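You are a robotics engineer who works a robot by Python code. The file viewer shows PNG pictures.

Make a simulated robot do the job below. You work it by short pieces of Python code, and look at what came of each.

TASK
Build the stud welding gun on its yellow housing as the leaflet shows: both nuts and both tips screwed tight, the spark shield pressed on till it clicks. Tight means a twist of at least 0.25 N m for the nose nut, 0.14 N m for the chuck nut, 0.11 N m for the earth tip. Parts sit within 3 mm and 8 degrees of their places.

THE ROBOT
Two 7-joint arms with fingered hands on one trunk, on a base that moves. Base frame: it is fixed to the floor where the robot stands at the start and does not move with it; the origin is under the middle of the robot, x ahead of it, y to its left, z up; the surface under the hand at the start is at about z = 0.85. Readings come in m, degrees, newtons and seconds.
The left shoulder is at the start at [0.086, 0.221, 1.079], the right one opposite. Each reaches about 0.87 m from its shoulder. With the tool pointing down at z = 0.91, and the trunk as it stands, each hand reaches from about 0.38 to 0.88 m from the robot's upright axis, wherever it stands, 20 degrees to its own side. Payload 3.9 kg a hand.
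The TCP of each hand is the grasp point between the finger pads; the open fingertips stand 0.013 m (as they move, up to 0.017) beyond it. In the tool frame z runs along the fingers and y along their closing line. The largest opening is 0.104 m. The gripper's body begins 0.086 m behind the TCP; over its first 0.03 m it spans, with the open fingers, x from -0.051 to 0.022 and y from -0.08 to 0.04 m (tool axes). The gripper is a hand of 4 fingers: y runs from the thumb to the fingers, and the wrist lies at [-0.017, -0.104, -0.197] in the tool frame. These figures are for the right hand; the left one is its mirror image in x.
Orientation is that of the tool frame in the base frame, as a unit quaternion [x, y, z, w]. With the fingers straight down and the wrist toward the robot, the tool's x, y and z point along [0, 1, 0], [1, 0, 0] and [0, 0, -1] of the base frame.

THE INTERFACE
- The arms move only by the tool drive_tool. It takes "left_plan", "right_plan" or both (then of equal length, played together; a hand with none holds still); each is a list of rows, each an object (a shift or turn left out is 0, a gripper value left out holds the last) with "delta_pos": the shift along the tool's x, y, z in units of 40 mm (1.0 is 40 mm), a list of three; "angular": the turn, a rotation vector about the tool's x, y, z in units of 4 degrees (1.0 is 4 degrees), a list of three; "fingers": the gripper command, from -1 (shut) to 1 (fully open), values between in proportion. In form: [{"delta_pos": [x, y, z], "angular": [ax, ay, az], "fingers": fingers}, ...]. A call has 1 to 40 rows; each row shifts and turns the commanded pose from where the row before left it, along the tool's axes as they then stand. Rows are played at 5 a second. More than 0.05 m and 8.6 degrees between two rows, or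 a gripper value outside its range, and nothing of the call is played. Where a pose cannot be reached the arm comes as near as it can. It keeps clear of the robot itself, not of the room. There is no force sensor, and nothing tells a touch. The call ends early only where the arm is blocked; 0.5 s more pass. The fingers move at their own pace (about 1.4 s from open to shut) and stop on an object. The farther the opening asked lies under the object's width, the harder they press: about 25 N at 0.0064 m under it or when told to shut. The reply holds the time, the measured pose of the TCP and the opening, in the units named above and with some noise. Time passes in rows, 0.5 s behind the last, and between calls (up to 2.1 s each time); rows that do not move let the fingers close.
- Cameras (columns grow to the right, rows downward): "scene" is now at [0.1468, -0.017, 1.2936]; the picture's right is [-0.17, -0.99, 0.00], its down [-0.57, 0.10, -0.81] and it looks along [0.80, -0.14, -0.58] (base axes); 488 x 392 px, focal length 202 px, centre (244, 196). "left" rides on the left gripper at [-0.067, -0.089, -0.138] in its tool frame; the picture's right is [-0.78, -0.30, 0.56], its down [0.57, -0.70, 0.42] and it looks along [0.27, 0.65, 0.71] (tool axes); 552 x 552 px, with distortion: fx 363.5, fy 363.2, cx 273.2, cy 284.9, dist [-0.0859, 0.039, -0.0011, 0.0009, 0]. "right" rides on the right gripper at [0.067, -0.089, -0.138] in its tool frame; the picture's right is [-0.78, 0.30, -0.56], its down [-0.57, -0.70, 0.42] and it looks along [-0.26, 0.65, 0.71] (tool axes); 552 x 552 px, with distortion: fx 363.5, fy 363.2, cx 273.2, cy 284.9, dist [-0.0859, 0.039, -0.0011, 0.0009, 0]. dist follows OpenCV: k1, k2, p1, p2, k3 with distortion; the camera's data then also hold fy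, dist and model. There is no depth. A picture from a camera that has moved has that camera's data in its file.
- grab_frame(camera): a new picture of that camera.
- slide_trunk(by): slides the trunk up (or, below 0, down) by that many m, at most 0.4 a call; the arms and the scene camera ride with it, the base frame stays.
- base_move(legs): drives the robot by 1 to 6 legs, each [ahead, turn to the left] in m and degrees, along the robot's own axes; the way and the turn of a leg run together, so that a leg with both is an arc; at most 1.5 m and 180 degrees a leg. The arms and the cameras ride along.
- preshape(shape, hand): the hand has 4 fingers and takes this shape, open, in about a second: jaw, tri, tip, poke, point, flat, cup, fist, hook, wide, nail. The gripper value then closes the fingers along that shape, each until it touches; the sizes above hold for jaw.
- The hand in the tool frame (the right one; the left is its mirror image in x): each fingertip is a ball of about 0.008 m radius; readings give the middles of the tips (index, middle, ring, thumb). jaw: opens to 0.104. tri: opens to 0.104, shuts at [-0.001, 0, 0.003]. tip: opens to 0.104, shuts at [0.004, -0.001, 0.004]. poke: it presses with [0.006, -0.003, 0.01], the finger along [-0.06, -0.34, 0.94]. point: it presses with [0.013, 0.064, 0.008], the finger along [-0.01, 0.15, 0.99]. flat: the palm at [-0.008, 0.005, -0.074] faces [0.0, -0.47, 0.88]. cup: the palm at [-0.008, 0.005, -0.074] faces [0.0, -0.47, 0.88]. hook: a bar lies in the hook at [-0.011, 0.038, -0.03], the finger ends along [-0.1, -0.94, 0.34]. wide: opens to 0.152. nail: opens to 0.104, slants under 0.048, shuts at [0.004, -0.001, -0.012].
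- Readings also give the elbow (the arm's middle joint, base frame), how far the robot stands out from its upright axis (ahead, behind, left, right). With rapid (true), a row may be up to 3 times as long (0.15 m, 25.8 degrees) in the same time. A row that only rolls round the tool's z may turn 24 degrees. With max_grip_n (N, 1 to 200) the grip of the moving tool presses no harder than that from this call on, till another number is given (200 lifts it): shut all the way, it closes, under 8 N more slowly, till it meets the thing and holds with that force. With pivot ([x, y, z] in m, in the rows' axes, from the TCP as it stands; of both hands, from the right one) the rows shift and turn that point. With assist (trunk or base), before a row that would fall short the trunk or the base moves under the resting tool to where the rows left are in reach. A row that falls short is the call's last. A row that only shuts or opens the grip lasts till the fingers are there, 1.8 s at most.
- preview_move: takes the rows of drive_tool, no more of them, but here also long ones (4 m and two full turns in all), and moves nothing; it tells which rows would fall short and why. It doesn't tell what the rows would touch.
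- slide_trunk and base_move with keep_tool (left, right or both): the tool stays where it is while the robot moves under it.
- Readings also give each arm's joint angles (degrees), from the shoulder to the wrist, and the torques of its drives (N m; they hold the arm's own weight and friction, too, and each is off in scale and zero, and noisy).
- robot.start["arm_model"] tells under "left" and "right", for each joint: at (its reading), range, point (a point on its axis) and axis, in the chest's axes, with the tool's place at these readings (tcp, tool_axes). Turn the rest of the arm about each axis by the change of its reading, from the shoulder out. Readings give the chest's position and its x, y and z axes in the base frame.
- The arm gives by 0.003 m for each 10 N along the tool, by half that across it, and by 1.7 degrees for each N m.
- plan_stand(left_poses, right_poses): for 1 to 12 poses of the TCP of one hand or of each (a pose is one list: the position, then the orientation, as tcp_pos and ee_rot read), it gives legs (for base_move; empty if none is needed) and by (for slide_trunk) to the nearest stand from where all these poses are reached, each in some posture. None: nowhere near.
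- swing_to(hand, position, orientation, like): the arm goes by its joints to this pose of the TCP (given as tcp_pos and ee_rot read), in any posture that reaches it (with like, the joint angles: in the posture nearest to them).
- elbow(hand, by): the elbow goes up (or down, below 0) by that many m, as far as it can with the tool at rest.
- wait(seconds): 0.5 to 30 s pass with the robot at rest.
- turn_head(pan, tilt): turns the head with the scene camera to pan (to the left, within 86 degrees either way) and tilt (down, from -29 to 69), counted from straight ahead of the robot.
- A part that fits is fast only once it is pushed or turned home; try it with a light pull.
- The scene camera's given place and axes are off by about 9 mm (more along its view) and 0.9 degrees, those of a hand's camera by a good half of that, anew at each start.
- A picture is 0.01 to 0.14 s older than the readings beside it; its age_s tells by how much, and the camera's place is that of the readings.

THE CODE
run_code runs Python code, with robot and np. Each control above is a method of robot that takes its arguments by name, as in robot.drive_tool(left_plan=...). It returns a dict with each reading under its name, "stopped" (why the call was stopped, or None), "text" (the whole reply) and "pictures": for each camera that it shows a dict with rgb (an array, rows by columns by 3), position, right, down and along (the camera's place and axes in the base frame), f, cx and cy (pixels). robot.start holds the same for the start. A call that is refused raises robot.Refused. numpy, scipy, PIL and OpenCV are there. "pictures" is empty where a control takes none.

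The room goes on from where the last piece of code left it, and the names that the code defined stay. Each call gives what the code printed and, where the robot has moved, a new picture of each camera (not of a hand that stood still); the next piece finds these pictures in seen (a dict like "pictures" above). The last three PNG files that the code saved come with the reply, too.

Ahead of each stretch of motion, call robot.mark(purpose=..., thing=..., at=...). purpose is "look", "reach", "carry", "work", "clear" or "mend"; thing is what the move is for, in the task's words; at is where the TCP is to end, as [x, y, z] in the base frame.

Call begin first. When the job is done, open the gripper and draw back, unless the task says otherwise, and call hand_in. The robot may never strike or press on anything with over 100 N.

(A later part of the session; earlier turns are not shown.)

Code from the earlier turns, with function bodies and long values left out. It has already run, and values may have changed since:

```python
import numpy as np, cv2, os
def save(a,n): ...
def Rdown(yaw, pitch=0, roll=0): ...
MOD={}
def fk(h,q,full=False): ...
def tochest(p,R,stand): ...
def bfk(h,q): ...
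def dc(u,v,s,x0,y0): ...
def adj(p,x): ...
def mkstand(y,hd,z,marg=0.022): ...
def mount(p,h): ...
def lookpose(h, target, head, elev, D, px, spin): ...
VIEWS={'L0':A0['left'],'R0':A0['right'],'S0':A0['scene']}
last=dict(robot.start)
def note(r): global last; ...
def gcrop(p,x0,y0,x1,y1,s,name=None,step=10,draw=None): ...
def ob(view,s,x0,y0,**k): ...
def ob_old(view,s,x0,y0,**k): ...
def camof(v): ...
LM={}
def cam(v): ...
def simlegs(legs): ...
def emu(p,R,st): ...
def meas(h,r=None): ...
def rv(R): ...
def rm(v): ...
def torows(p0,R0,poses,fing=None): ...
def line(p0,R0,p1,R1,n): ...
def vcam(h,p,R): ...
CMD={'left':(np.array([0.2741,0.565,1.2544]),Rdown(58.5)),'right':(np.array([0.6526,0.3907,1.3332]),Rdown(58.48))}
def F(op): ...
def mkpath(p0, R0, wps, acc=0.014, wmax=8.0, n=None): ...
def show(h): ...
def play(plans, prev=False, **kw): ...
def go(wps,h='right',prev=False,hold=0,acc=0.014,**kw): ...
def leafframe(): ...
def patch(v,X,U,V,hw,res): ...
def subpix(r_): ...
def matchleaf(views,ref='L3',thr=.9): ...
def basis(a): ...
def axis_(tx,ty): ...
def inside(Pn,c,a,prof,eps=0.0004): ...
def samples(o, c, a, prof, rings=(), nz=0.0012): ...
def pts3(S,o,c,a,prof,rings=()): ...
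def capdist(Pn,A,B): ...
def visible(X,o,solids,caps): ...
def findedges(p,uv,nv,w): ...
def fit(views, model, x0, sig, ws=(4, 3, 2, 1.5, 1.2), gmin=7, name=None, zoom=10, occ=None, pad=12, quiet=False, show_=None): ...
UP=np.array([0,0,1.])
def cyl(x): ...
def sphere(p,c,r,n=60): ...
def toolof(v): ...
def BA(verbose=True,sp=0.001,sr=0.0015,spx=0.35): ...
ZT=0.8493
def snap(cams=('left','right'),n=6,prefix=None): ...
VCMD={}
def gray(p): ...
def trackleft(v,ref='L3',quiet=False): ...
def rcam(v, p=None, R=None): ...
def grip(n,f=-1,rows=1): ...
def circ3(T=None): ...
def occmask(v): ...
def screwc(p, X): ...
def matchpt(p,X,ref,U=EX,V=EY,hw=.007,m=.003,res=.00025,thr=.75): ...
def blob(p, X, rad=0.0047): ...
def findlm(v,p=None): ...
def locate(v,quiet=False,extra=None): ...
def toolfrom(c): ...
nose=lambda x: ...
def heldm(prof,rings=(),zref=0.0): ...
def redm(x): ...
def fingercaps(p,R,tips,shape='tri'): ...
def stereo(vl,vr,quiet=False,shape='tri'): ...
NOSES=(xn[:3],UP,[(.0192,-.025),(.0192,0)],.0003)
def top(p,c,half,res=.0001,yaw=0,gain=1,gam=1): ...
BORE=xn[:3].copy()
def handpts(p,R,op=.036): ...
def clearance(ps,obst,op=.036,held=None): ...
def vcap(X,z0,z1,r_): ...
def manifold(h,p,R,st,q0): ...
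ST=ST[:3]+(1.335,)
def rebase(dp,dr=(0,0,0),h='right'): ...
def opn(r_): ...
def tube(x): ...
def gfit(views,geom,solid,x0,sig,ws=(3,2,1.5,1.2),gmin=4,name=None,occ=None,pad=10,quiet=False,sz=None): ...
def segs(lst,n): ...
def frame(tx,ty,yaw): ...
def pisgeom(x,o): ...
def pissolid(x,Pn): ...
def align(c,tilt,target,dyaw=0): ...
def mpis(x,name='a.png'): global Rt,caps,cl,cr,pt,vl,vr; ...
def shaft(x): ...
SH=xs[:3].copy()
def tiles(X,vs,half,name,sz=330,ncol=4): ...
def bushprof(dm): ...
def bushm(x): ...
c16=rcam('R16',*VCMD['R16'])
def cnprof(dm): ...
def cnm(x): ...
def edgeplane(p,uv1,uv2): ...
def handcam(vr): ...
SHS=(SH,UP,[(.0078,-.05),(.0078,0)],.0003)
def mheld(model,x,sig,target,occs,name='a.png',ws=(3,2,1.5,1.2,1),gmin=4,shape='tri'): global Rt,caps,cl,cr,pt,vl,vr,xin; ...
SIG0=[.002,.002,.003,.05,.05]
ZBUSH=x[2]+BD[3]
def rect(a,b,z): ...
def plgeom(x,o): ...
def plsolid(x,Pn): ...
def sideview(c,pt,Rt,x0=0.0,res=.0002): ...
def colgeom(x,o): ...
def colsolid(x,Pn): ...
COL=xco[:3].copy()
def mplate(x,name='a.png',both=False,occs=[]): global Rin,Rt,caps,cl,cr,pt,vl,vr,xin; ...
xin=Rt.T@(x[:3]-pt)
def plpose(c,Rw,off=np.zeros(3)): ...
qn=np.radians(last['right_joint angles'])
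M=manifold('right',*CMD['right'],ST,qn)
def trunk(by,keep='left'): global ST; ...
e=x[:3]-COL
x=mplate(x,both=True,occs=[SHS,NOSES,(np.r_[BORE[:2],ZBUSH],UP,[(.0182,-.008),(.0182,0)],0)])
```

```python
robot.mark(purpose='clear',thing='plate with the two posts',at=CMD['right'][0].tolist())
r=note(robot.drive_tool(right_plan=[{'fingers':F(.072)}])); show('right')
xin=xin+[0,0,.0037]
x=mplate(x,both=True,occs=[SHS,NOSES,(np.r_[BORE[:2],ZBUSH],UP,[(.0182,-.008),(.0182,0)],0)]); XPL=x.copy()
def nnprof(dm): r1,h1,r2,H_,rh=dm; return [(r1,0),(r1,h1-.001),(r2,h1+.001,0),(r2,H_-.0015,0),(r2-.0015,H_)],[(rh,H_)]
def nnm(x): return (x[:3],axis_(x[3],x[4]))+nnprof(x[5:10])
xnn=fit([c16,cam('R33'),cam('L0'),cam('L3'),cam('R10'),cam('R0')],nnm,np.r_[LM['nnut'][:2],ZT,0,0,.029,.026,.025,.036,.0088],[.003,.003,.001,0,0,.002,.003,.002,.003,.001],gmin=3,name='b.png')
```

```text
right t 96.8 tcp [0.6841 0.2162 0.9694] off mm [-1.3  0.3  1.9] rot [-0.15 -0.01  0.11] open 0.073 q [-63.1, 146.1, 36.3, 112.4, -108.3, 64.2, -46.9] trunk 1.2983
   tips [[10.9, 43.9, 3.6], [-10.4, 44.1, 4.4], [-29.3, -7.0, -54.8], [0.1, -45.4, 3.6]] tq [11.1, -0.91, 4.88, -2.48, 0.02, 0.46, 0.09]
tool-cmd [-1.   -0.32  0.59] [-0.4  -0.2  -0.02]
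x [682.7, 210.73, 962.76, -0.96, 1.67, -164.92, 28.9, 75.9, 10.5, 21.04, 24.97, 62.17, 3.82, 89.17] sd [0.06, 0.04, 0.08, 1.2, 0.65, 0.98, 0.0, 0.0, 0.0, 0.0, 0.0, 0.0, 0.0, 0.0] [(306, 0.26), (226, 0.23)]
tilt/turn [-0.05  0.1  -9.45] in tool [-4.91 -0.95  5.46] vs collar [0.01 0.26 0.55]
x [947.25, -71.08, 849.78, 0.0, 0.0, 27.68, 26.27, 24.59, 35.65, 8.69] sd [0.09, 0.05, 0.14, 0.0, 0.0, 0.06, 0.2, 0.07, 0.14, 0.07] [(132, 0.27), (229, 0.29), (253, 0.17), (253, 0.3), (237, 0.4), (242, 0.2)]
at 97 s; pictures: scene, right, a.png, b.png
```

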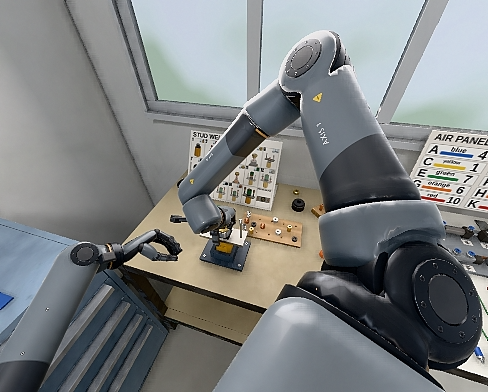

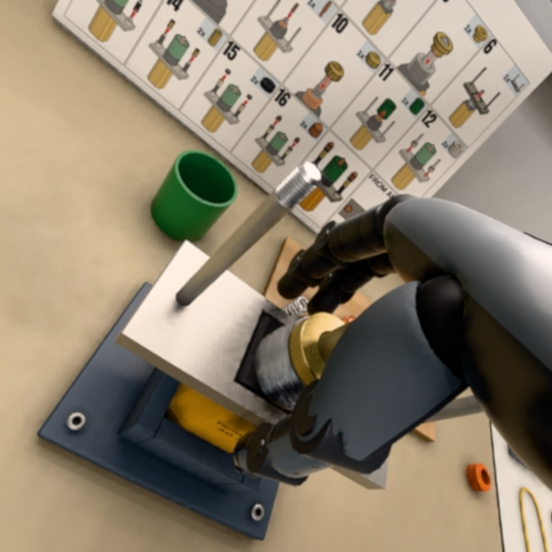

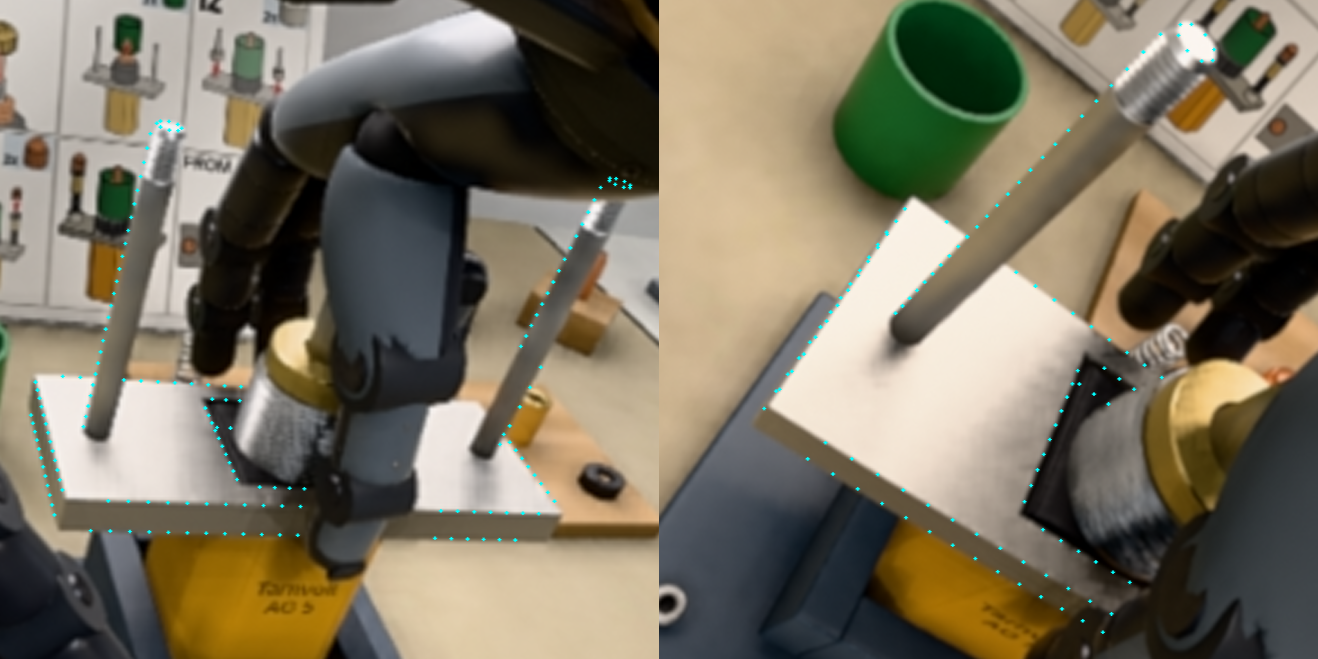

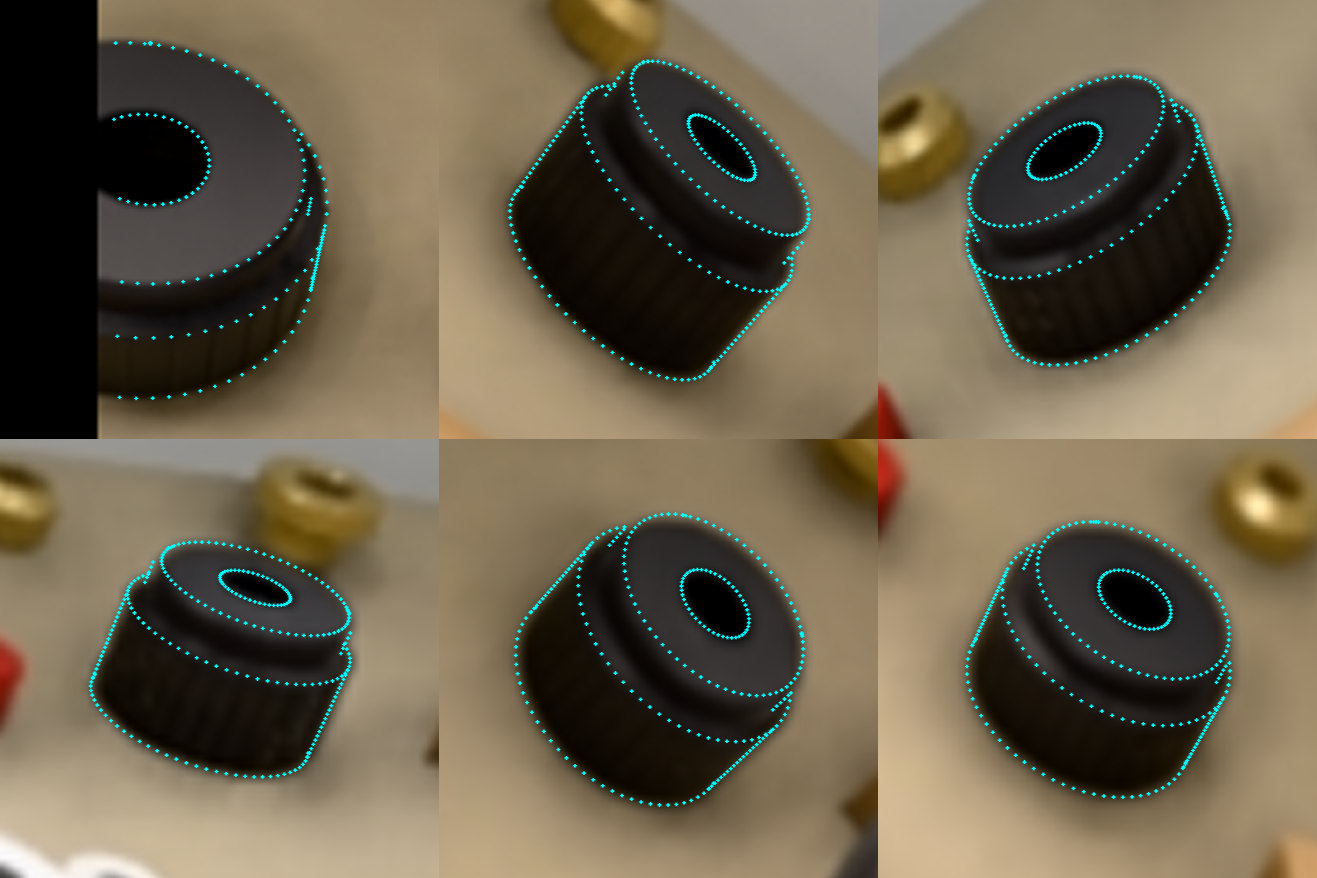

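```python
def track(q,ps,st=None,kc=0.0,h='right',wq=None):
    st=st or ST; m=MOD[h]; q=np.array(q,float); mid=m['rng'].mean(1); half=(m['rng'][:,1]-m['rng'][:,0])/2; out=[]
    for p,R in ps:
        pc,Rc=tochest(p,R,st)
        for k in range(6):
            pp,RR,P,A=fk(h,q,True); e=np.r_[pc-pp,0.3*cv2.Rodrigues(Rc@RR.T)[0].ravel()]; J=np.r_[np.cross(A,pp-P).T,0.3*A.T]
            w=np.ones(7) if wq is None else np.array(wq,float)
            for _ in range(2):
                Jw=J*w; Jp=Jw.T@np.linalg.inv(Jw@J.T+1e-5*np.eye(6)); dq=Jp@e
                if k==0 and kc: dq+=(np.eye(7)-Jp@J)@(-kc*w*((q-mid)/half)**3)
                bad=((q+dq<m['rng'][:,0]+.02)&(dq<0))|((q+dq>m['rng'][:,1]-.02)&(dq>0))
                if not bad.any(): break
                w=np.where(bad,1e-6,w)
            q=np.clip(q+dq*min(1,.3/max(abs(dq).max(),1e-9)),m['rng'][:,0],m['rng'][:,1])
        out.append((np.degrees(q),np.linalg.norm(e)))
    return out
q0=np.radians([-42.7,98.0,-8.8,133.6,-153.0,73.5,-40.2]); st0=ST[:3]+(1.334,)
pa,Ra=VCMD['R36']; pb,Rb_=VCMD['R37']
w_=[dict(p=[0.685,0.015,0.99],r=.05,v=.03),dict(p=[0.695,0.08,1.072],R=Rb_,r=.04,v=.03),dict(p=pb+[0,0,.055],r=.012,v=.03),dict(p=pb,v=.012)]
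print(pa,pb)
for kc in [0,.02,.05]:
    print(kc,np.round(track(q0,mkpath(pa,Ra,w_,n=40)[0],st0,kc)[-1][0]),'seen [-60 145 35 114 -107 65 -48]')
q0=np.radians([24.9,113.4,-48.0,131.9,-132.1,39.8,-104.1]); pa,Ra=VCMD['R25']; pb,Rb_=VCMD['R26']
w_=[dict(p=pa+[0,0,.035],r=.025,v=.03),dict(p=[0.85,0.0,1.04],R=Rdown(-10),r=.1),dict(p=pb+Rb_@[0,-.012,-.035],R=Rb_,r=.03),dict(p=pb)]
for kc in [0,.02,.05]:
    print(kc,np.round(track(q0,mkpath(pa,Ra,w_,n=40)[0],st0,kc)[-1][0]),'seen [13 89 -68 41 -84 32 -115]')
Rn=Rdown(-20); pgn=np.r_[xnn[:2],ZT+.0235]-Rn@[-.0012,.0005,0]
p0=CMD['right'][0]
wps=[dict(p=p0+[0,0,.125],r=.02,v=.03),dict(p=[0.82,0.10,1.07],R=Rdown(-15),r=.08),dict(p=pgn+Rn@[0,-.02,-.085],R=Rn,r=.03),dict(p=pgn+Rn@[0,-.012,-.045],v=.025)]
qn=np.radians(last['right_joint angles']); ps=mkpath(*CMD['right'],wps,n=40)[0]
for q,e in track(qn,ps)[::4]+track(qn,ps)[-1:]: print(np.round(q),round(e,4))
go(wps,prev=True)
```

```text
[ 0.64898746 -0.00815728  0.9056    ] [0.6852643  0.21635381 1.01555644]
0 [ -59.  146.   34.  113. -107.   64.  -48.] seen [-60 145 35 114 -107 65 -48]
0.02 [ -59.  146.   34.  113. -106.   63.  -48.] seen [-60 145 35 114 -107 65 -48]
0.05 [ -59.  146.   33.  113. -106.   63.  -48.] seen [-60 145 35 114 -107 65 -48]
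0 [  15.   89.  -72.   41.  -81.   31. -116.] seen [13 89 -68 41 -84 32 -115]
0.02 [  15.   89.  -70.   40.  -82.   31. -116.] seen [13 89 -68 41 -84 32 -115]
0.05 [  14.   89.  -68.   40.  -83.   31. -116.] seen [13 89 -68 41 -84 32 -115]
[ -63.  145.   36.  112. -108.   64.  -47.] 0.0
[ -57.  141.   35.  115. -107.   67.  -52.] 0.0
[ -48.  134.   35.  118. -104.   74.  -59.] 0.0
[ -40.  125.   34.  120. -103.   81.  -66.] 0.0
[ -36.  105.   31.  119. -116.   86.  -79.] 0.0
[ -41.   90.   37.  115. -124.   85.  -91.] 0.0
[ -46.   83.   38.  109. -129.   78.  -99.] 0.0
[ -48.   78.   36.  101. -131.   70. -104.] 0.0
[ -46.   76.   32.   91. -131.   61. -109.] 0.0
[ -41.   75.   24.   85. -133.   57. -110.] 0.0
[ -39.   75.   22.   83. -133.   56. -110.] 0.0
PREVIEW 17 rows: every row is in reach
right fingertips at the last pose, as now bent (base frame): [[0.98, -0.07, 0.915], [0.972, -0.091, 0.915], [0.918, -0.091, 0.974], [0.892, -0.05, 0.916]]
at 97 s; pictures: scene
```

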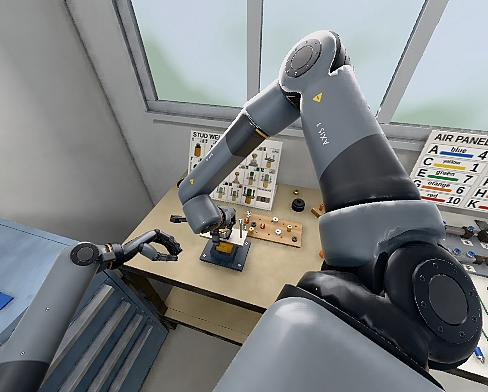

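```python
def sim(wps,q=None,start=None,st=None,every=None):
    q=np.radians(last['right_joint angles']) if q is None else np.radians(q); start=start or CMD['right']
    ps=mkpath(*start,wps,n=12*len(wps))[0]; T=track(q,ps,st,.02); lim=np.degrees(MOD['right']['rng'])
    mg=[np.minimum(t[0]-lim[:,0],lim[:,1]-t[0]) for t in T]; k=int(np.argmin([m.min() for m in mg]))
    print('end q',np.round(T[-1][0]).astype(int),'least margin %.0f j%d at %d/%d'%(mg[k].min(),mg[k].argmin()+1,k,len(T)),'max err %.4f'%max(t[1] for t in T),'min|q6| %.0f'%min(abs(t[0][5]) for t in T))
    return T[-1][0],ps[-1]
uP=frame(0,0,XPL[5])[:,1]; PL=XPL[:3]+uP*XPL[11]+UP*XPL[13]; PR=XPL[:3]-uP*XPL[11]+UP*XPL[13]; print(PL,PR)
OB={'postL':vcap(PL,.963,PL[2],.004),'postR':vcap(PR,.963,PR[2],.004),'shaft':vcap(SH,.99,1.0313,.008)}
AXC=np.r_[BORE[:2],0]
q1,s1=sim(wps+[dict(p=pgn)])
for via in [[0.82,0.08,1.09],[0.80,0.18,1.09],[0.76,0.03,1.09]]:
    print(via)
    q2,s2=sim([dict(p=pgn+[0,0,.06]),dict(p=via,R=Rdown(0),r=.08),dict(p=AXC+[0,0,1.09],R=Rdown(38),r=.02),dict(p=AXC+[0,0,.99])],q1,s1)
    q3,s3=sim([dict(p=AXC+[0,0,.987],R=Rdown(-35))],q2,s2); q4,s4=sim([dict(p=AXC+[0,0,.987],R=Rdown(42))],q3,s3)
def handpts(p,R,op=.036):
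    h=op/2+.008; T=np.array([[.0095,h,.004],[-.011,h,.004],[0,-h,.003]]); caps=[]
    for i in (0,1):
        t=T[i]; k=t+[0,.008,-.017]; k2=t+[0,.017-.12*(h-.032),-.036]; mcp=np.array([.011-.022*i,.033,-.078])
        caps+=[(t,k,.0078),(k,k2,.0095),(k2,mcp,.0105)]
    t=T[2]; k=t+[0,-.008,-.016]; k2=np.array([0,-.043-.5*(h-.032),-.046]); caps+=[(t,k,.0085),(k+[-.005,0,0],k+[.005,0,0],.0105),(k,k2,.0105),(k2+[-.005,0,0],k2+[.005,0,0],.013),(k2,np.array([0,-.028,-.088]),.016)]
    caps+=[(np.array(a),np.array(b),r_) for a,b,r_ in [([-.034,.024,-.032],[-.03,-.003,-.037],.0095),([-.03,-.003,-.037],[-.03,-.006,-.06],.008),([-.034,.024,-.032],[-.034,.03,-.078],.0105),([.067,-.089,-.138],[.067,-.089,-.139],.032),([.013,.028,-.082],[-.039,.028,-.082],.013),([-.039,.02,-.086],[-.039,-.04,-.118],.013),([.012,.02,-.086],[.01,-.04,-.115],.013),([-.012,-.03,-.12],[-.017,-.104,-.197],.035)]]
    return [(p+R@a,p+R@b+1e-9,r_) for a,b,r_ in caps]
for op in (.052,.066):
    print(op,[(y,list(map(float,list(clearance([(AXC+[0,0,.987],Rdown(y))],OB,op).values())[:2]))) for y in range(-70,61,10)])
```

```text
[0.6929075  0.27206247 1.05193826] [0.67249289 0.14940552 1.05193826]
end q [ -30   72   12   75 -136   51 -111] least margin 1 j2 at 0/60 max err 0.0000 min|q6| 51
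[0.82, 0.08, 1.09]
end q [ -43  111   21  126 -129   45  -99] least margin 10 j1 at 19/48 max err 0.0000 min|q6| 45
end q [-65 146  40 107 -94  74 -36] least margin 1 j2 at 11/12 max err 0.0000 min|q6| 46
end q [ -35  106   13  126 -129   44 -107] least margin 2 j2 at 0/12 max err 0.0000 min|q6| 43
[0.8, 0.18, 1.09]
end q [ -27  100    8  127 -130   51 -108] least margin 15 j4 at 38/48 max err 0.0000 min|q6| 51
end q [  26   75  -34  116 -133  113  -51] least margin 2 j6 at 10/12 max err 0.0000 min|q6| 54
end q [  13  112  -36  129 -129   42 -102] least margin 4 j6 at 0/12 max err 0.0000 min|q6| 42
[0.76, 0.03, 1.09]
end q [ -48  111   26  126 -129   45  -99] least margin 1 j1 at 21/48 max err 0.0000 min|q6| 45
end q [-66 145  41 107 -95  75 -36] least margin 0 j1 at 11/12 max err 0.0000 min|q6| 47
end q [ -39  108   17  125 -129   43 -106] least margin 1 j1 at 0/12 max err 0.0000 min|q6| 43
0.052 [(-70, [10.8, 5.2]), (-60, [18.0, 5.5]), (-50, [25.6, 3.0]), (-40, [33.3, 5.0]), (-30, [40.3, 9.5]), (-20, [43.4, 14.8]), (-10, [41.6, 17.5]), (0, [38.1, 18.3]), (10, [33.1, 19.8]), (20, [28.5, 22.2]), (30, [23.4, 25.8]), (40, [16.4, 18.2]), (50, [8.2, 10.8]), (60, [0.4, 4.6])]
0.066 [(-70, [9.6, 5.0]), (-60, [17.7, 5.5]), (-50, [26.0, 3.0]), (-40, [34.3, 5.0]), (-30, [40.6, 9.5]), (-20, [43.4, 14.8]), (-10, [41.6, 17.5]), (0, [38.1, 18.3]), (10, [33.1, 19.8]), (20, [28.5, 22.2]), (30, [23.4, 25.8]), (40, [16.2, 18.0]), (50, [7.7, 9.9]), (60, [-1.8, 2.5])]
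at 97 s; pictures: none, as the robot has not moved
```

```python
q2,s2=sim([dict(p=pgn+[0,0,.06]),dict(p=[0.81,0.18,1.09],R=Rdown(5),r=.08),dict(p=AXC+[0,0,1.09],R=Rdown(45),r=.02),dict(p=AXC+[0,0,.99])],q1,s1)
for k in range(4):
    q2,s2=sim([dict(p=AXC+[0,0,.987],R=Rdown(-30))],q2,s2); q2,s2=sim([dict(p=AXC+[0,0,.987],R=Rdown(45))],q2,s2)
print(clearance(mkpath(*CMD['right'],wps,n=80)[0],OB,.072))
robot.mark(purpose='reach',thing='nose nut',at=pgn.tolist())
wps[1]['f']=F(.07)
r=go(wps)
vl,vr=snap(); cr,pt,Rt,caps=handcam(vr)
x=fit([cr],nnm,xnn,[.003,.003,0,0,0,.0005,.001,.0005,.001,.0005],ws=(5,4,3,2,1.5,1.2),gmin=3,occ=[([],caps)],name='a.png')
```

```text
end q [ -33   95   15  126 -127   48 -121] least margin 16 j4 at 38/48 max err 0.0000 min|q6| 48
end q [  21   74  -29  118 -136  113  -56] least margin 2 j6 at 11/12 max err 0.0000 min|q6| 51
end q [   5  113  -29  128 -128   38 -105] least margin 4 j6 at 0/12 max err 0.0000 min|q6| 38
end q [  22   75  -30  118 -135  112  -56] least margin 3 j6 at 11/12 max err 0.0000 min|q6| 41
end q [   8  113  -32  128 -128   38 -105] least margin 5 j6 at 0/12 max err 0.0000 min|q6| 38
end q [  24   76  -32  118 -134  111  -55] least margin 4 j6 at 11/12 max err 0.0000 min|q6| 42
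end q [  10  113  -34  128 -128   38 -105] least margin 6 j6 at 0/12 max err 0.0000 min|q6| 38
end q [  25   76  -33  118 -133  110  -54] least margin 5 j6 at 11/12 max err 0.0000 min|q6| 42
end q [  12  113  -36  129 -128   38 -105] least margin 7 j6 at 0/12 max err 0.0000 min|q6| 38
{'postL': np.float64(26.9), 'postR': np.float64(17.5), 'shaft': np.float64(5.9)}
right t 100.7 tcp [ 0.9347 -0.0656  0.9188] off mm [-1.2  0.1  1. ] rot [-0.23  0.12  0.21] open 0.07 q [-38.6, 74.8, 21.1, 83.2, -133.3, 55.5, -109.8] trunk 1.2995
   tips [[11.3, 42.6, 3.6], [-10.4, 43.1, 4.6], [-29.9, -6.7, -54.5], [0.1, -43.2, 2.6]] tq [2.88, 12.15, 8.78, -0.01, 0.1, -0.36, 0.11]
cam-cmd [-0.9  0.2 -0.6] read-cmd [-1.2  0.1  1. ]
x [947.76, -71.84, 849.78, 0.0, 0.0, 28.0, 26.47, 24.73, 35.64, 9.27] sd [0.09, 0.12, 0.0, 0.0, 0.0, 0.08, 0.28, 0.09, 0.22, 0.05] [(235, 0.22)]
at 101 s; pictures: scene, right, a.png
```

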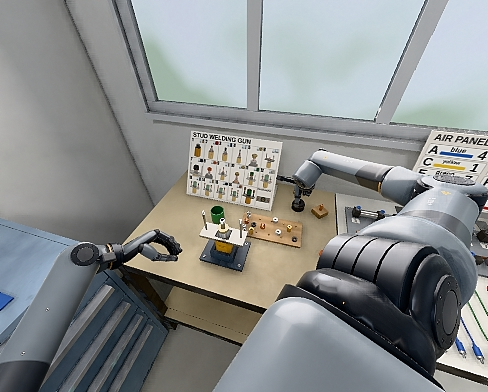

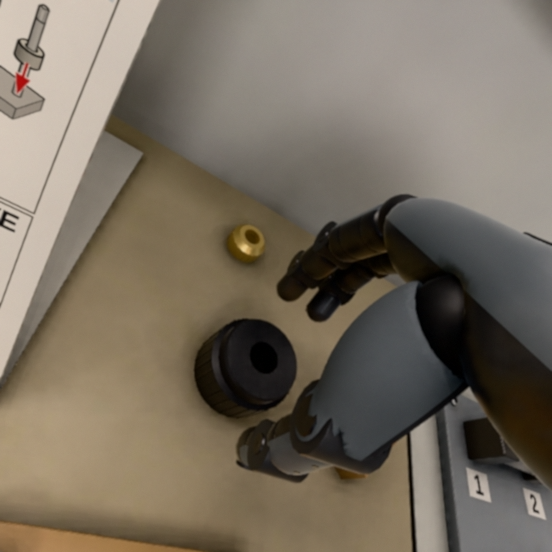

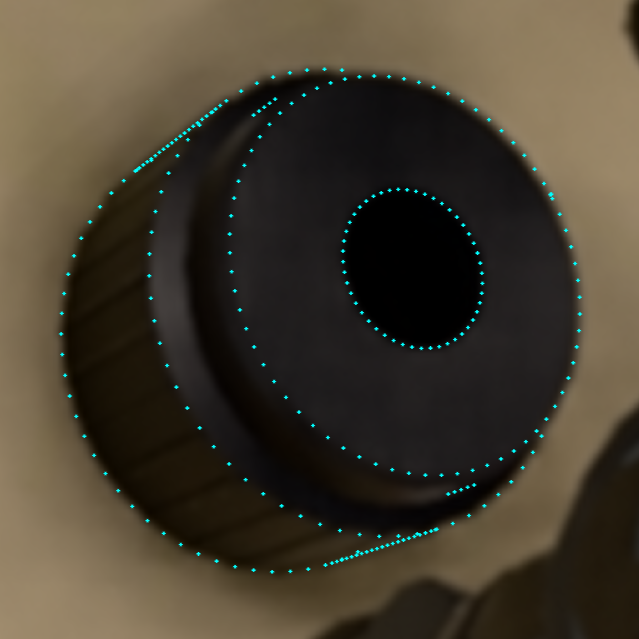

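```python
import inspect
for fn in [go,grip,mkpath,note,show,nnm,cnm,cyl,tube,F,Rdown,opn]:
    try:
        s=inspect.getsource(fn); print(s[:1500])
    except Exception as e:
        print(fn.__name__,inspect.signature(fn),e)
print(list(last.keys()))
vl,vr=snap()
save(np.hstack([VIEWS[vl]['rgb'],VIEWS[vr]['rgb']]).astype(np.uint8),'a.png')
print(vl,vr, list(OB.keys()), SIG0)
```

```text
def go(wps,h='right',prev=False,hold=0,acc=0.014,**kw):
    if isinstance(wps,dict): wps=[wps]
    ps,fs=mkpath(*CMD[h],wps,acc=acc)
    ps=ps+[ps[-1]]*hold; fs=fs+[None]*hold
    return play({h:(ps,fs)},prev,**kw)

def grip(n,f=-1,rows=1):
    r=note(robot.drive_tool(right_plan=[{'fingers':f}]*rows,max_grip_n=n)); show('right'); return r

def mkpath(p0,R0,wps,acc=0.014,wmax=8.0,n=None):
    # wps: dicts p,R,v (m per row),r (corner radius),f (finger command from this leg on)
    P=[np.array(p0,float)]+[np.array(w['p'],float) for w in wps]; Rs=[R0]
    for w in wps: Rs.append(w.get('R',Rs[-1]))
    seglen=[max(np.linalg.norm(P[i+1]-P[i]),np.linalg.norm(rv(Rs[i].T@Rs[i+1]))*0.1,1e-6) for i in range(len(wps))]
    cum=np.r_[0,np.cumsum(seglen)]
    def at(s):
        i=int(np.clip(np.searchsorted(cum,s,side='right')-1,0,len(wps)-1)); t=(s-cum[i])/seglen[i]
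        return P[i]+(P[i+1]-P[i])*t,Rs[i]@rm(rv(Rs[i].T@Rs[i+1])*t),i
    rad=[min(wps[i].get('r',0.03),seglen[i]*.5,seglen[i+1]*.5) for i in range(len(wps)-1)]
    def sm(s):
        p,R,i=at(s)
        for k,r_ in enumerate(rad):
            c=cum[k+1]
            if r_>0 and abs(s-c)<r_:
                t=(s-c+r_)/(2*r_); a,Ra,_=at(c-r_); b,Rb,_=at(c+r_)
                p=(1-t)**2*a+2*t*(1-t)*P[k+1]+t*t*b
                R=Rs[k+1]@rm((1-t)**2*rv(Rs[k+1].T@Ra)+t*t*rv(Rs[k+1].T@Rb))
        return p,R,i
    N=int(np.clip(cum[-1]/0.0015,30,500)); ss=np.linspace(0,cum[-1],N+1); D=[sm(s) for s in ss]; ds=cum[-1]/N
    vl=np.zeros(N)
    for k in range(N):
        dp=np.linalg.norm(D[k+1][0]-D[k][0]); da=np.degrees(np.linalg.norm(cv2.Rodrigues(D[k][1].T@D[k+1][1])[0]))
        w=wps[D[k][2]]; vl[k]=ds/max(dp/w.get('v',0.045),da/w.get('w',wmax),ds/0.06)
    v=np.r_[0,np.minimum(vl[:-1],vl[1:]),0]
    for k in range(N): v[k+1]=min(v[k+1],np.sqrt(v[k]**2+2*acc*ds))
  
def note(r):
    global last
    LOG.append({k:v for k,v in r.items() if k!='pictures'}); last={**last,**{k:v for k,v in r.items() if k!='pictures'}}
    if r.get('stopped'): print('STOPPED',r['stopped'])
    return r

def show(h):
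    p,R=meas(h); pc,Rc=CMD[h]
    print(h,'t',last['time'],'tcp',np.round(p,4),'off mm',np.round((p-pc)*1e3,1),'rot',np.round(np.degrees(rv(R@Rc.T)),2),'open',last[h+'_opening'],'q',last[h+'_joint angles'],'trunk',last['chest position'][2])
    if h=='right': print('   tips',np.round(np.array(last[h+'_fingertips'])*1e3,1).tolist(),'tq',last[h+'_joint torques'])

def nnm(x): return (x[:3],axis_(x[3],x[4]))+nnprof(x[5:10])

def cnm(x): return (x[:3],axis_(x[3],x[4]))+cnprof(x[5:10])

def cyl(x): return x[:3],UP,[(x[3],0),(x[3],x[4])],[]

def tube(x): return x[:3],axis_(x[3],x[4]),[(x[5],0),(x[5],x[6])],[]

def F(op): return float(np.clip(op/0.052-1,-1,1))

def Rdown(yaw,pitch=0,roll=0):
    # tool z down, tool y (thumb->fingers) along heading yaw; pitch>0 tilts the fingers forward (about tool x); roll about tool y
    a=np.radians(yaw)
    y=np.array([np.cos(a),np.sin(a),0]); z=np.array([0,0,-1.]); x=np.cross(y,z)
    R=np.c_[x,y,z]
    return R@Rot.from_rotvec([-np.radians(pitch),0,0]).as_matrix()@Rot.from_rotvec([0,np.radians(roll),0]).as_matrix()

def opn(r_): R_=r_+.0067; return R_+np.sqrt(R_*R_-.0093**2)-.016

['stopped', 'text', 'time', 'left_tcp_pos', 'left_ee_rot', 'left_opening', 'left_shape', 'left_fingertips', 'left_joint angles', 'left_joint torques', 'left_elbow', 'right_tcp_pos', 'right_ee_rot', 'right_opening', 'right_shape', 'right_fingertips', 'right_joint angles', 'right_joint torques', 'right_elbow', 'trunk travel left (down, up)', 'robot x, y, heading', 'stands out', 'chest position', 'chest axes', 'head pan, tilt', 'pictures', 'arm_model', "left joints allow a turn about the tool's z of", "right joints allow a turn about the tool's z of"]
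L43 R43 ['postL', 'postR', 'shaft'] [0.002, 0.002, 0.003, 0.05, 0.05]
at 101 s; pictures: a.png
```

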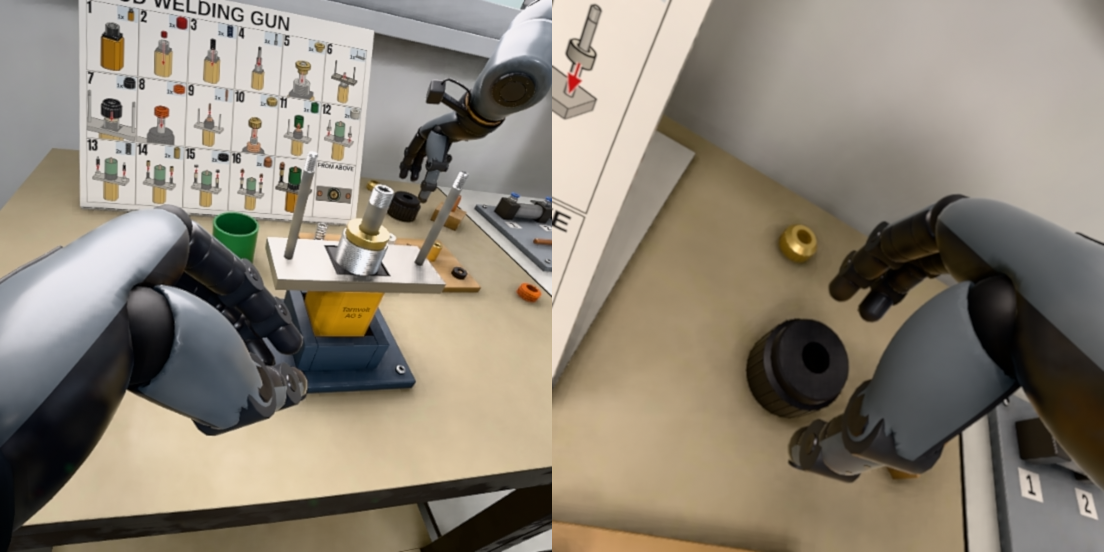

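```python
xnn=x.copy()
pgn=np.r_[x[:2],ZT+.0235]-Rn@[-.0012,.0005,0]
print(pgn, opn(.028))
robot.mark(purpose='reach',thing='nose nut',at=pgn.tolist())
go([dict(p=pgn+[0,0,.028],R=Rn,v=.02,r=.012),dict(p=pgn,R=Rn,v=.015)])
grip(15)
print(circ3())
vl,vr=snap()
save(np.hstack([VIEWS[vl]['rgb'],VIEWS[vr]['rgb']]).astype(np.uint8),'a.png')
```

```text
[ 0.9476958  -0.07053856  0.8728    ] 0.05213052497344306
right t 102.1 tcp [ 0.9466 -0.0711  0.8745] off mm [-1.1 -0.6  1.7] rot [-0.23  0.12  0.21] open 0.07 q [-30.4, 71.9, 12.5, 75.9, -136.3, 51.2, -110.9] trunk 1.2995
   tips [[11.3, 42.6, 3.6], [-10.4, 43.1, 4.6], [-29.9, -6.7, -54.5], [0.1, -43.2, 2.6]] tq [3.43, 14.07, 7.89, 0.19, 0.25, -0.41, -0.02]
right t 103.4 tcp [ 0.9469 -0.0712  0.8745] off mm [-0.8 -0.7  1.7] rot [-0.23  0.12  0.21] open 0.0486 q [-30.3, 71.9, 12.5, 75.8, -136.2, 51.1, -111.0] trunk 1.2995
   tips [[9.4, 31.7, 4.1], [-11.1, 31.0, 3.7], [-30.3, -7.5, -56.2], [0.0, -34.1, 3.0]] tq [2.7, 14.68, 8.48, 0.88, 0.09, -0.34, 0.1]
(array([ 0.00023971, -0.00056282,  0.0036    ]), np.float64(0.03353804150780881))
at 103 s; pictures: scene, right, a.png
```

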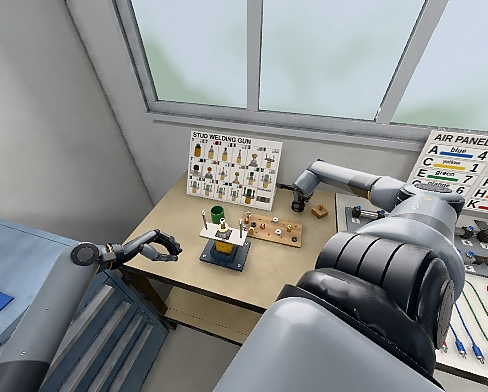

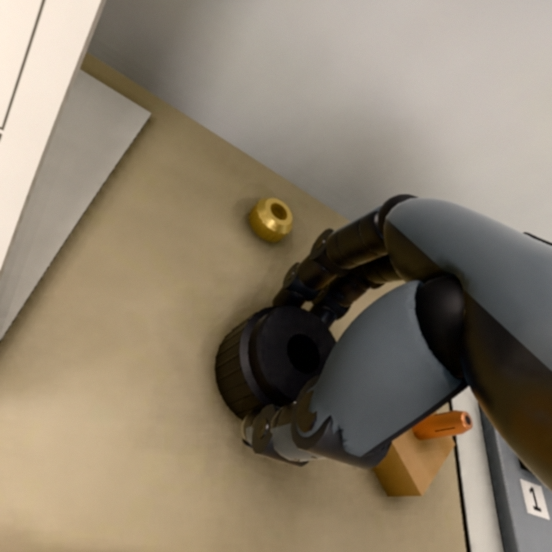

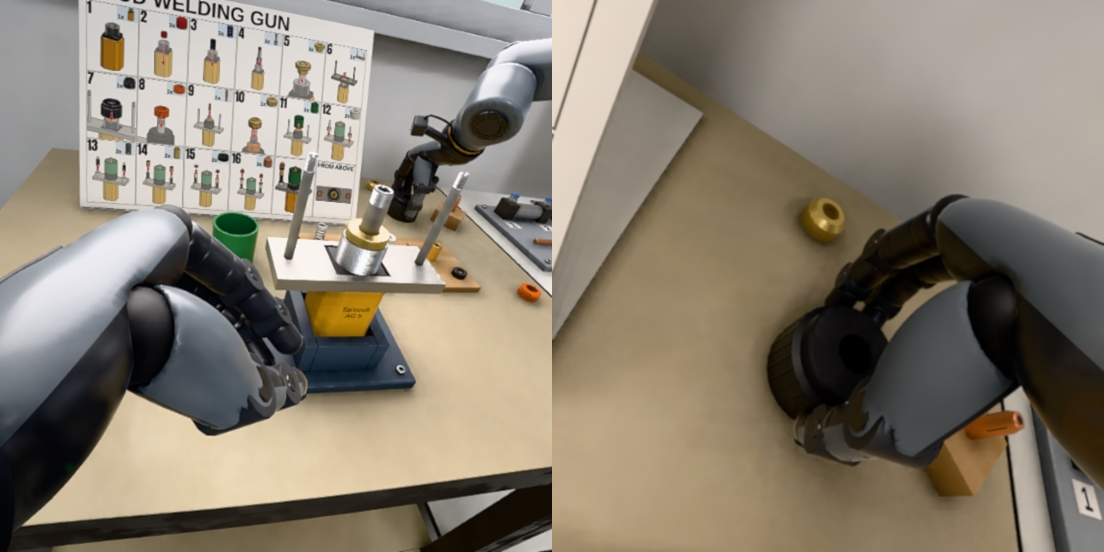

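```python
cr,pt,Rt,caps=handcam(vr)
x=fit([cr],nnm,xnn,[.002,.002,.0003,0,0,0,0,0,0,0],occ=[([],caps)],name='a.png',gmin=4)
xin=Rt.T@(x[:3]-pt); print('xin',xin*1e3)
R45=Rdown(45)
ph=np.r_[BORE[:2],1.0313+.007+.0225]
wps=[dict(p=pgn+[0,0,.07],R=Rn,v=.03,r=.04),dict(p=[.81,.16,1.105],R=Rdown(5),r=.06),dict(p=ph+[0,0,.035],R=R45,r=.02),dict(p=ph,R=R45,v=.015)]
sim(wps+[dict(p=np.r_[BORE[:2],.987],R=R45),dict(p=np.r_[BORE[:2],.987],R=Rdown(-30))])
ps=mkpath(*CMD['right'],wps,n=60)[0]
print(clearance(ps,OB,.0486))
# nut clearance to the posts
for n in OB:
    A,B,r_=OB[n]; best=9
    for p,R in ps:
        c=p+R@xin; d=np.linalg.norm(c[:2]-np.array(B)[:2])-.028-r_; dz=c[2]-max(A[2],B[2]); best=min(best,max(d,dz) if min(d,dz)<0 else np.hypot(d,dz))
    print(n,round(best*1e3,1))
```

```text
cam-cmd [-2.1 -0.9  0.9] read-cmd [-0.8 -0.7  1.7]
x [947.55, -71.19, 849.67, 0.0, 0.0, 28.0, 26.47, 24.73, 35.64, 9.27] sd [0.13, 0.12, 0.24, 0.0, 0.0, 0.0, 0.0, 0.0, 0.0, 0.0] [(115, 0.29)]
xin [-0.54233754  0.11288819 24.00282632]
end q [  19   72  -26  119 -138  114  -58] least margin 1 j6 at 70/72 max err 0.0000 min|q6| 49
{'postL': np.float64(21.5), 'postR': np.float64(25.2), 'shaft': np.float64(27.1)}
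postL 30.8
postR 29.5
shaft 7.9
at 103 s; pictures: a.png
```

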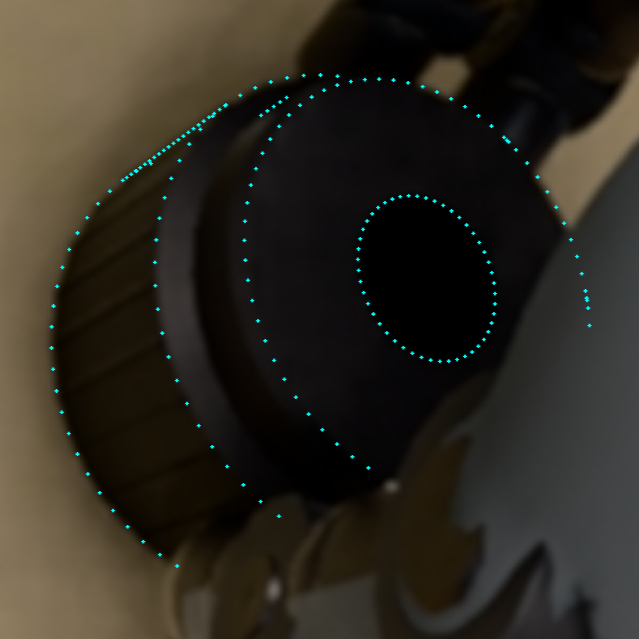

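```python
ph=np.r_[np.array([.68275,.2105])+[.0008,.0007]-(R45@xin)[:2],1.012+.0225]
wps=[dict(p=pgn+[0,0,.07],R=Rn,v=.03,r=.04),dict(p=[.81,.16,1.105],R=Rdown(5),r=.06),dict(p=np.r_[ph[:2],1.098],R=R45,r=.025),dict(p=ph,R=R45,v=.02)]
robot.mark(purpose='carry',thing='nose nut',at=[float(ph[0]),float(ph[1]),.99])
r=go(wps)
print(last["right joints allow a turn about the tool's z of"])
TN=np.r_[.68275,.2105,.9863]
x=mheld(nnm,np.r_[xnn],SIG0+[0]*5,TN,[SHS,NOSES] if not isinstance(SHS,list) else SHS+NOSES)
save(np.hstack([VIEWS[vl]['rgb'],VIEWS[vr]['rgb']]).astype(np.uint8),'b.png')
```

```text
right t 107.5 tcp [0.6818 0.2119 1.0354] off mm [-1.3  0.4  0.9] rot [-0.26 -0.02 -0.03] open 0.0463 q [-42.0, 92.6, 30.4, 127.2, -120.3, 52.8, -126.9] trunk 1.298
   tips [[10.0, 31.2, 4.3], [-11.1, 30.0, 4.3], [-30.3, -3.8, -64.2], [0.2, -34.5, 3.0]] tq [5.86, 6.17, 8.74, -0.33, 0.3, -0.53, 0.09]
[120.0, -20.0]
tool-cmd [-1.17 -0.41  0.23] [-0.12 -0.19 -0.1 ]
x [681.88, 210.6, 1011.74, -7.24, 4.54, 28.0, 26.47, 24.73, 35.64, 9.27] sd [0.09, 0.07, 0.06, 2.69, 2.23, 0.0, 0.0, 0.0, 0.0, 0.0] [(218, 0.3), (148, 0.2)]
bottom [-0.87  0.1  25.44] tilt [-0.41  0.26] in tool [-0.24 -0.39 22.99]
at 108 s; pictures: scene, right, a.png, b.png
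```

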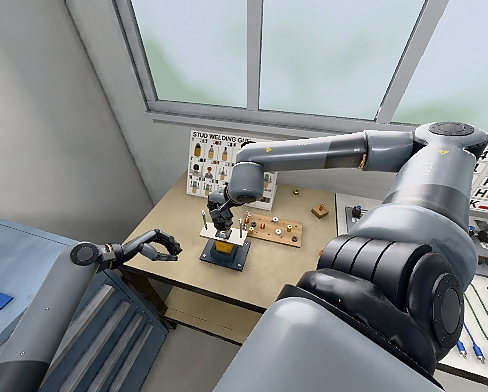

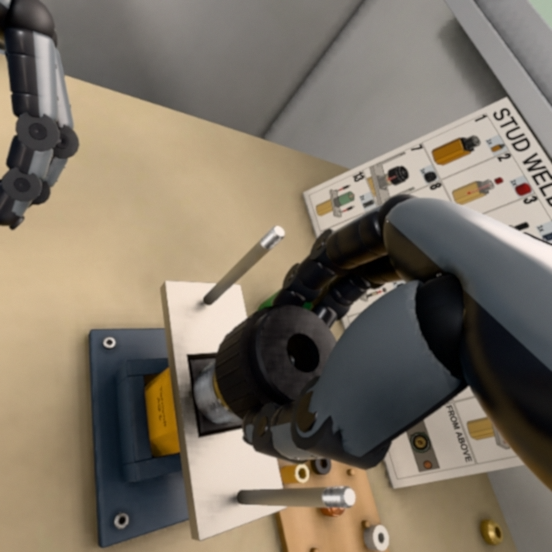

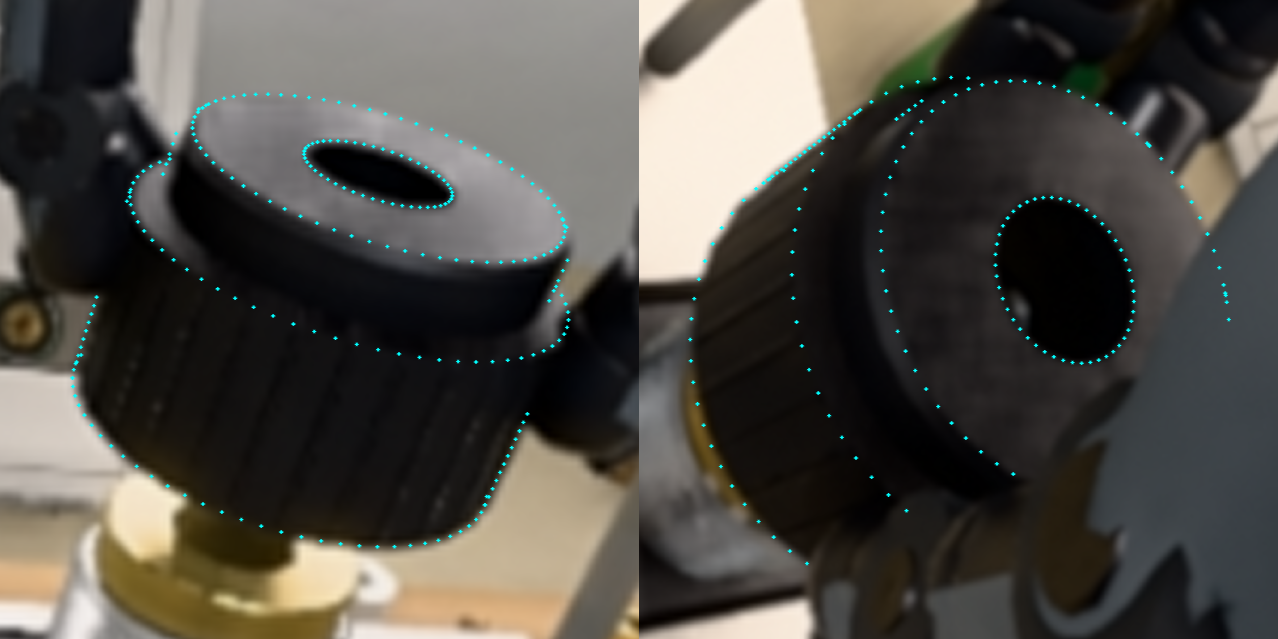

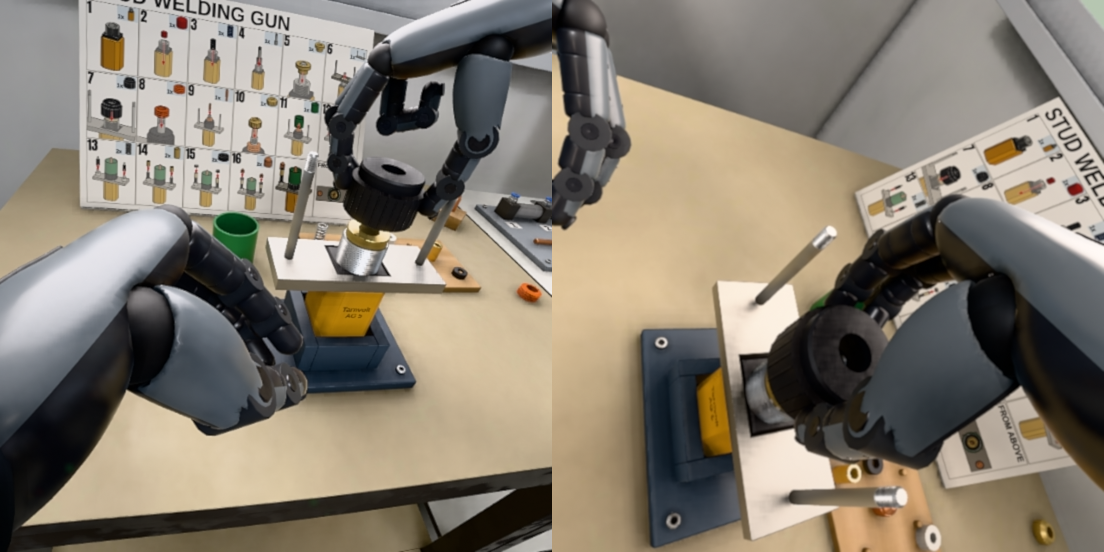

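```python
p1,R1=align(x[:3],x[3:5],np.r_[TN[:2],1.005])
r=go([dict(p=p1,R=R1,v=.006,r=.002),dict(p=p1-[0,0,.0165],R=R1,v=.006)])
OCC=[SHS,NOSES] if not isinstance(SHS,list) else SHS+NOSES
x=mheld(nnm,x,SIG0+[0]*5,TN,OCC)
```

```text
right t 108.9 tcp [0.6815 0.2114 1.0121] off mm [-2.6  0.1  0.8] rot [-0.45  0.03 -0.03] open 0.0465 q [-40.0, 95.6, 24.2, 125.9, -122.8, 48.8, -123.2] trunk 1.298
   tips [[10.0, 31.2, 4.3], [-11.1, 30.0, 4.3], [-30.3, -3.8, -64.2], [-0.7, -33.9, 2.9]] tq [5.25, 6.38, 8.42, -0.1, 0.42, -0.43, 0.05]
tool-cmd [-1.26 -0.9   0.7 ] [-0.29 -0.04 -0.05]
x [682.53, 209.61, 989.06, -6.46, 14.47, 28.0, 26.47, 24.73, 35.64, 9.27] sd [0.11, 0.08, 0.09, 3.66, 2.98, 0.0, 0.0, 0.0, 0.0, 0.0] [(200, 0.34), (113, 0.37)]
bottom [-0.22 -0.89  2.76] tilt [-0.37  0.83] in tool [-0.42 -0.68 22.9 ]
at 109 s; pictures: scene, right, a.png
```

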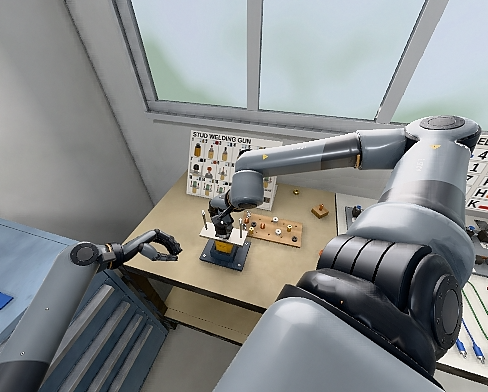

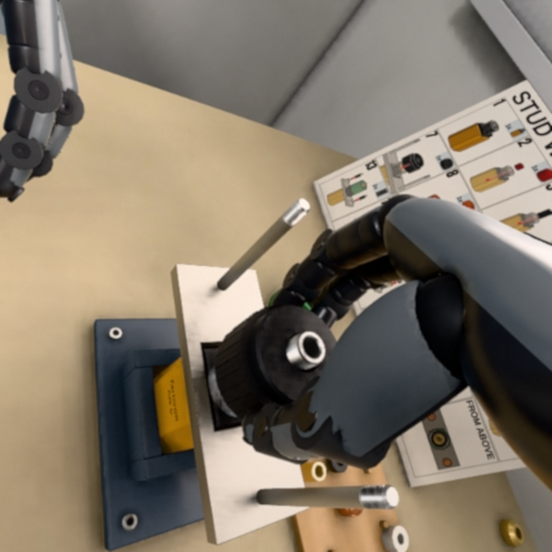

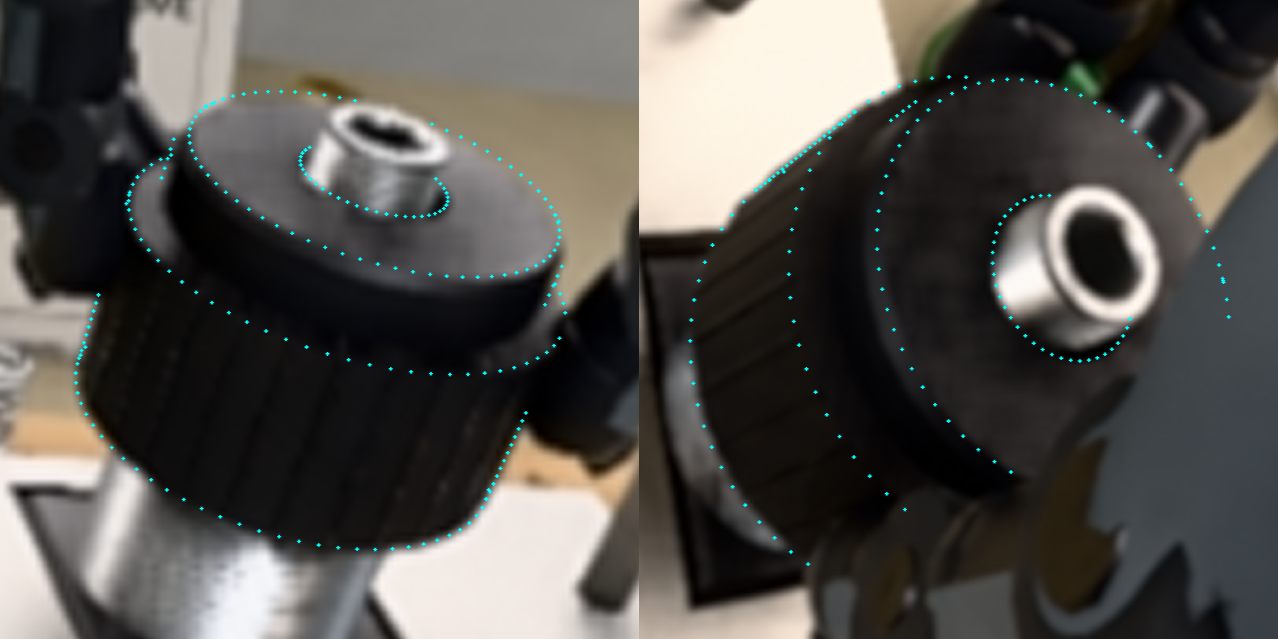

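```python
p1,R1=align(x[:3],x[3:5]*.7,np.r_[TN[:2]+[0,-.0001],.9875])
r=go([dict(p=p1,R=R1,v=.003,r=.0005),dict(p=p1-[0,0,.010],R=R1,v=.004)])
x=mheld(nnm,x,SIG0+[0]*5,TN,OCC)
```

```text
right t 110.0 tcp [0.6831 0.2131 0.9999] off mm [-1.3  1.2  0.2] rot [-0.22 -0.06 -0.03] open 0.046 q [-38.3, 96.9, 20.1, 125.4, -124.9, 46.2, -120.4] trunk 1.298
   tips [[10.0, 31.2, 4.3], [-11.1, 30.0, 4.3], [-30.3, -3.8, -64.2], [-0.7, -33.9, 2.9]] tq [6.11, 6.91, 8.17, -0.41, 0.29, -0.48, 0.08]
tool-cmd [-1.38 -0.31  0.42] [-0.15 -0.15 -0.08]
x [682.39, 211.18, 976.84, 12.38, -16.19, 28.0, 26.47, 24.73, 35.64, 9.27] sd [0.11, 0.07, 0.08, 3.91, 2.92, 0.0, 0.0, 0.0, 0.0, 0.0] [(196, 0.2), (93, 0.31)]
bottom [-0.36  0.68 -9.46] tilt [ 0.71 -0.93] in tool [-0.14 -0.78 23.27]
at 110 s; pictures: scene, right, a.png
```

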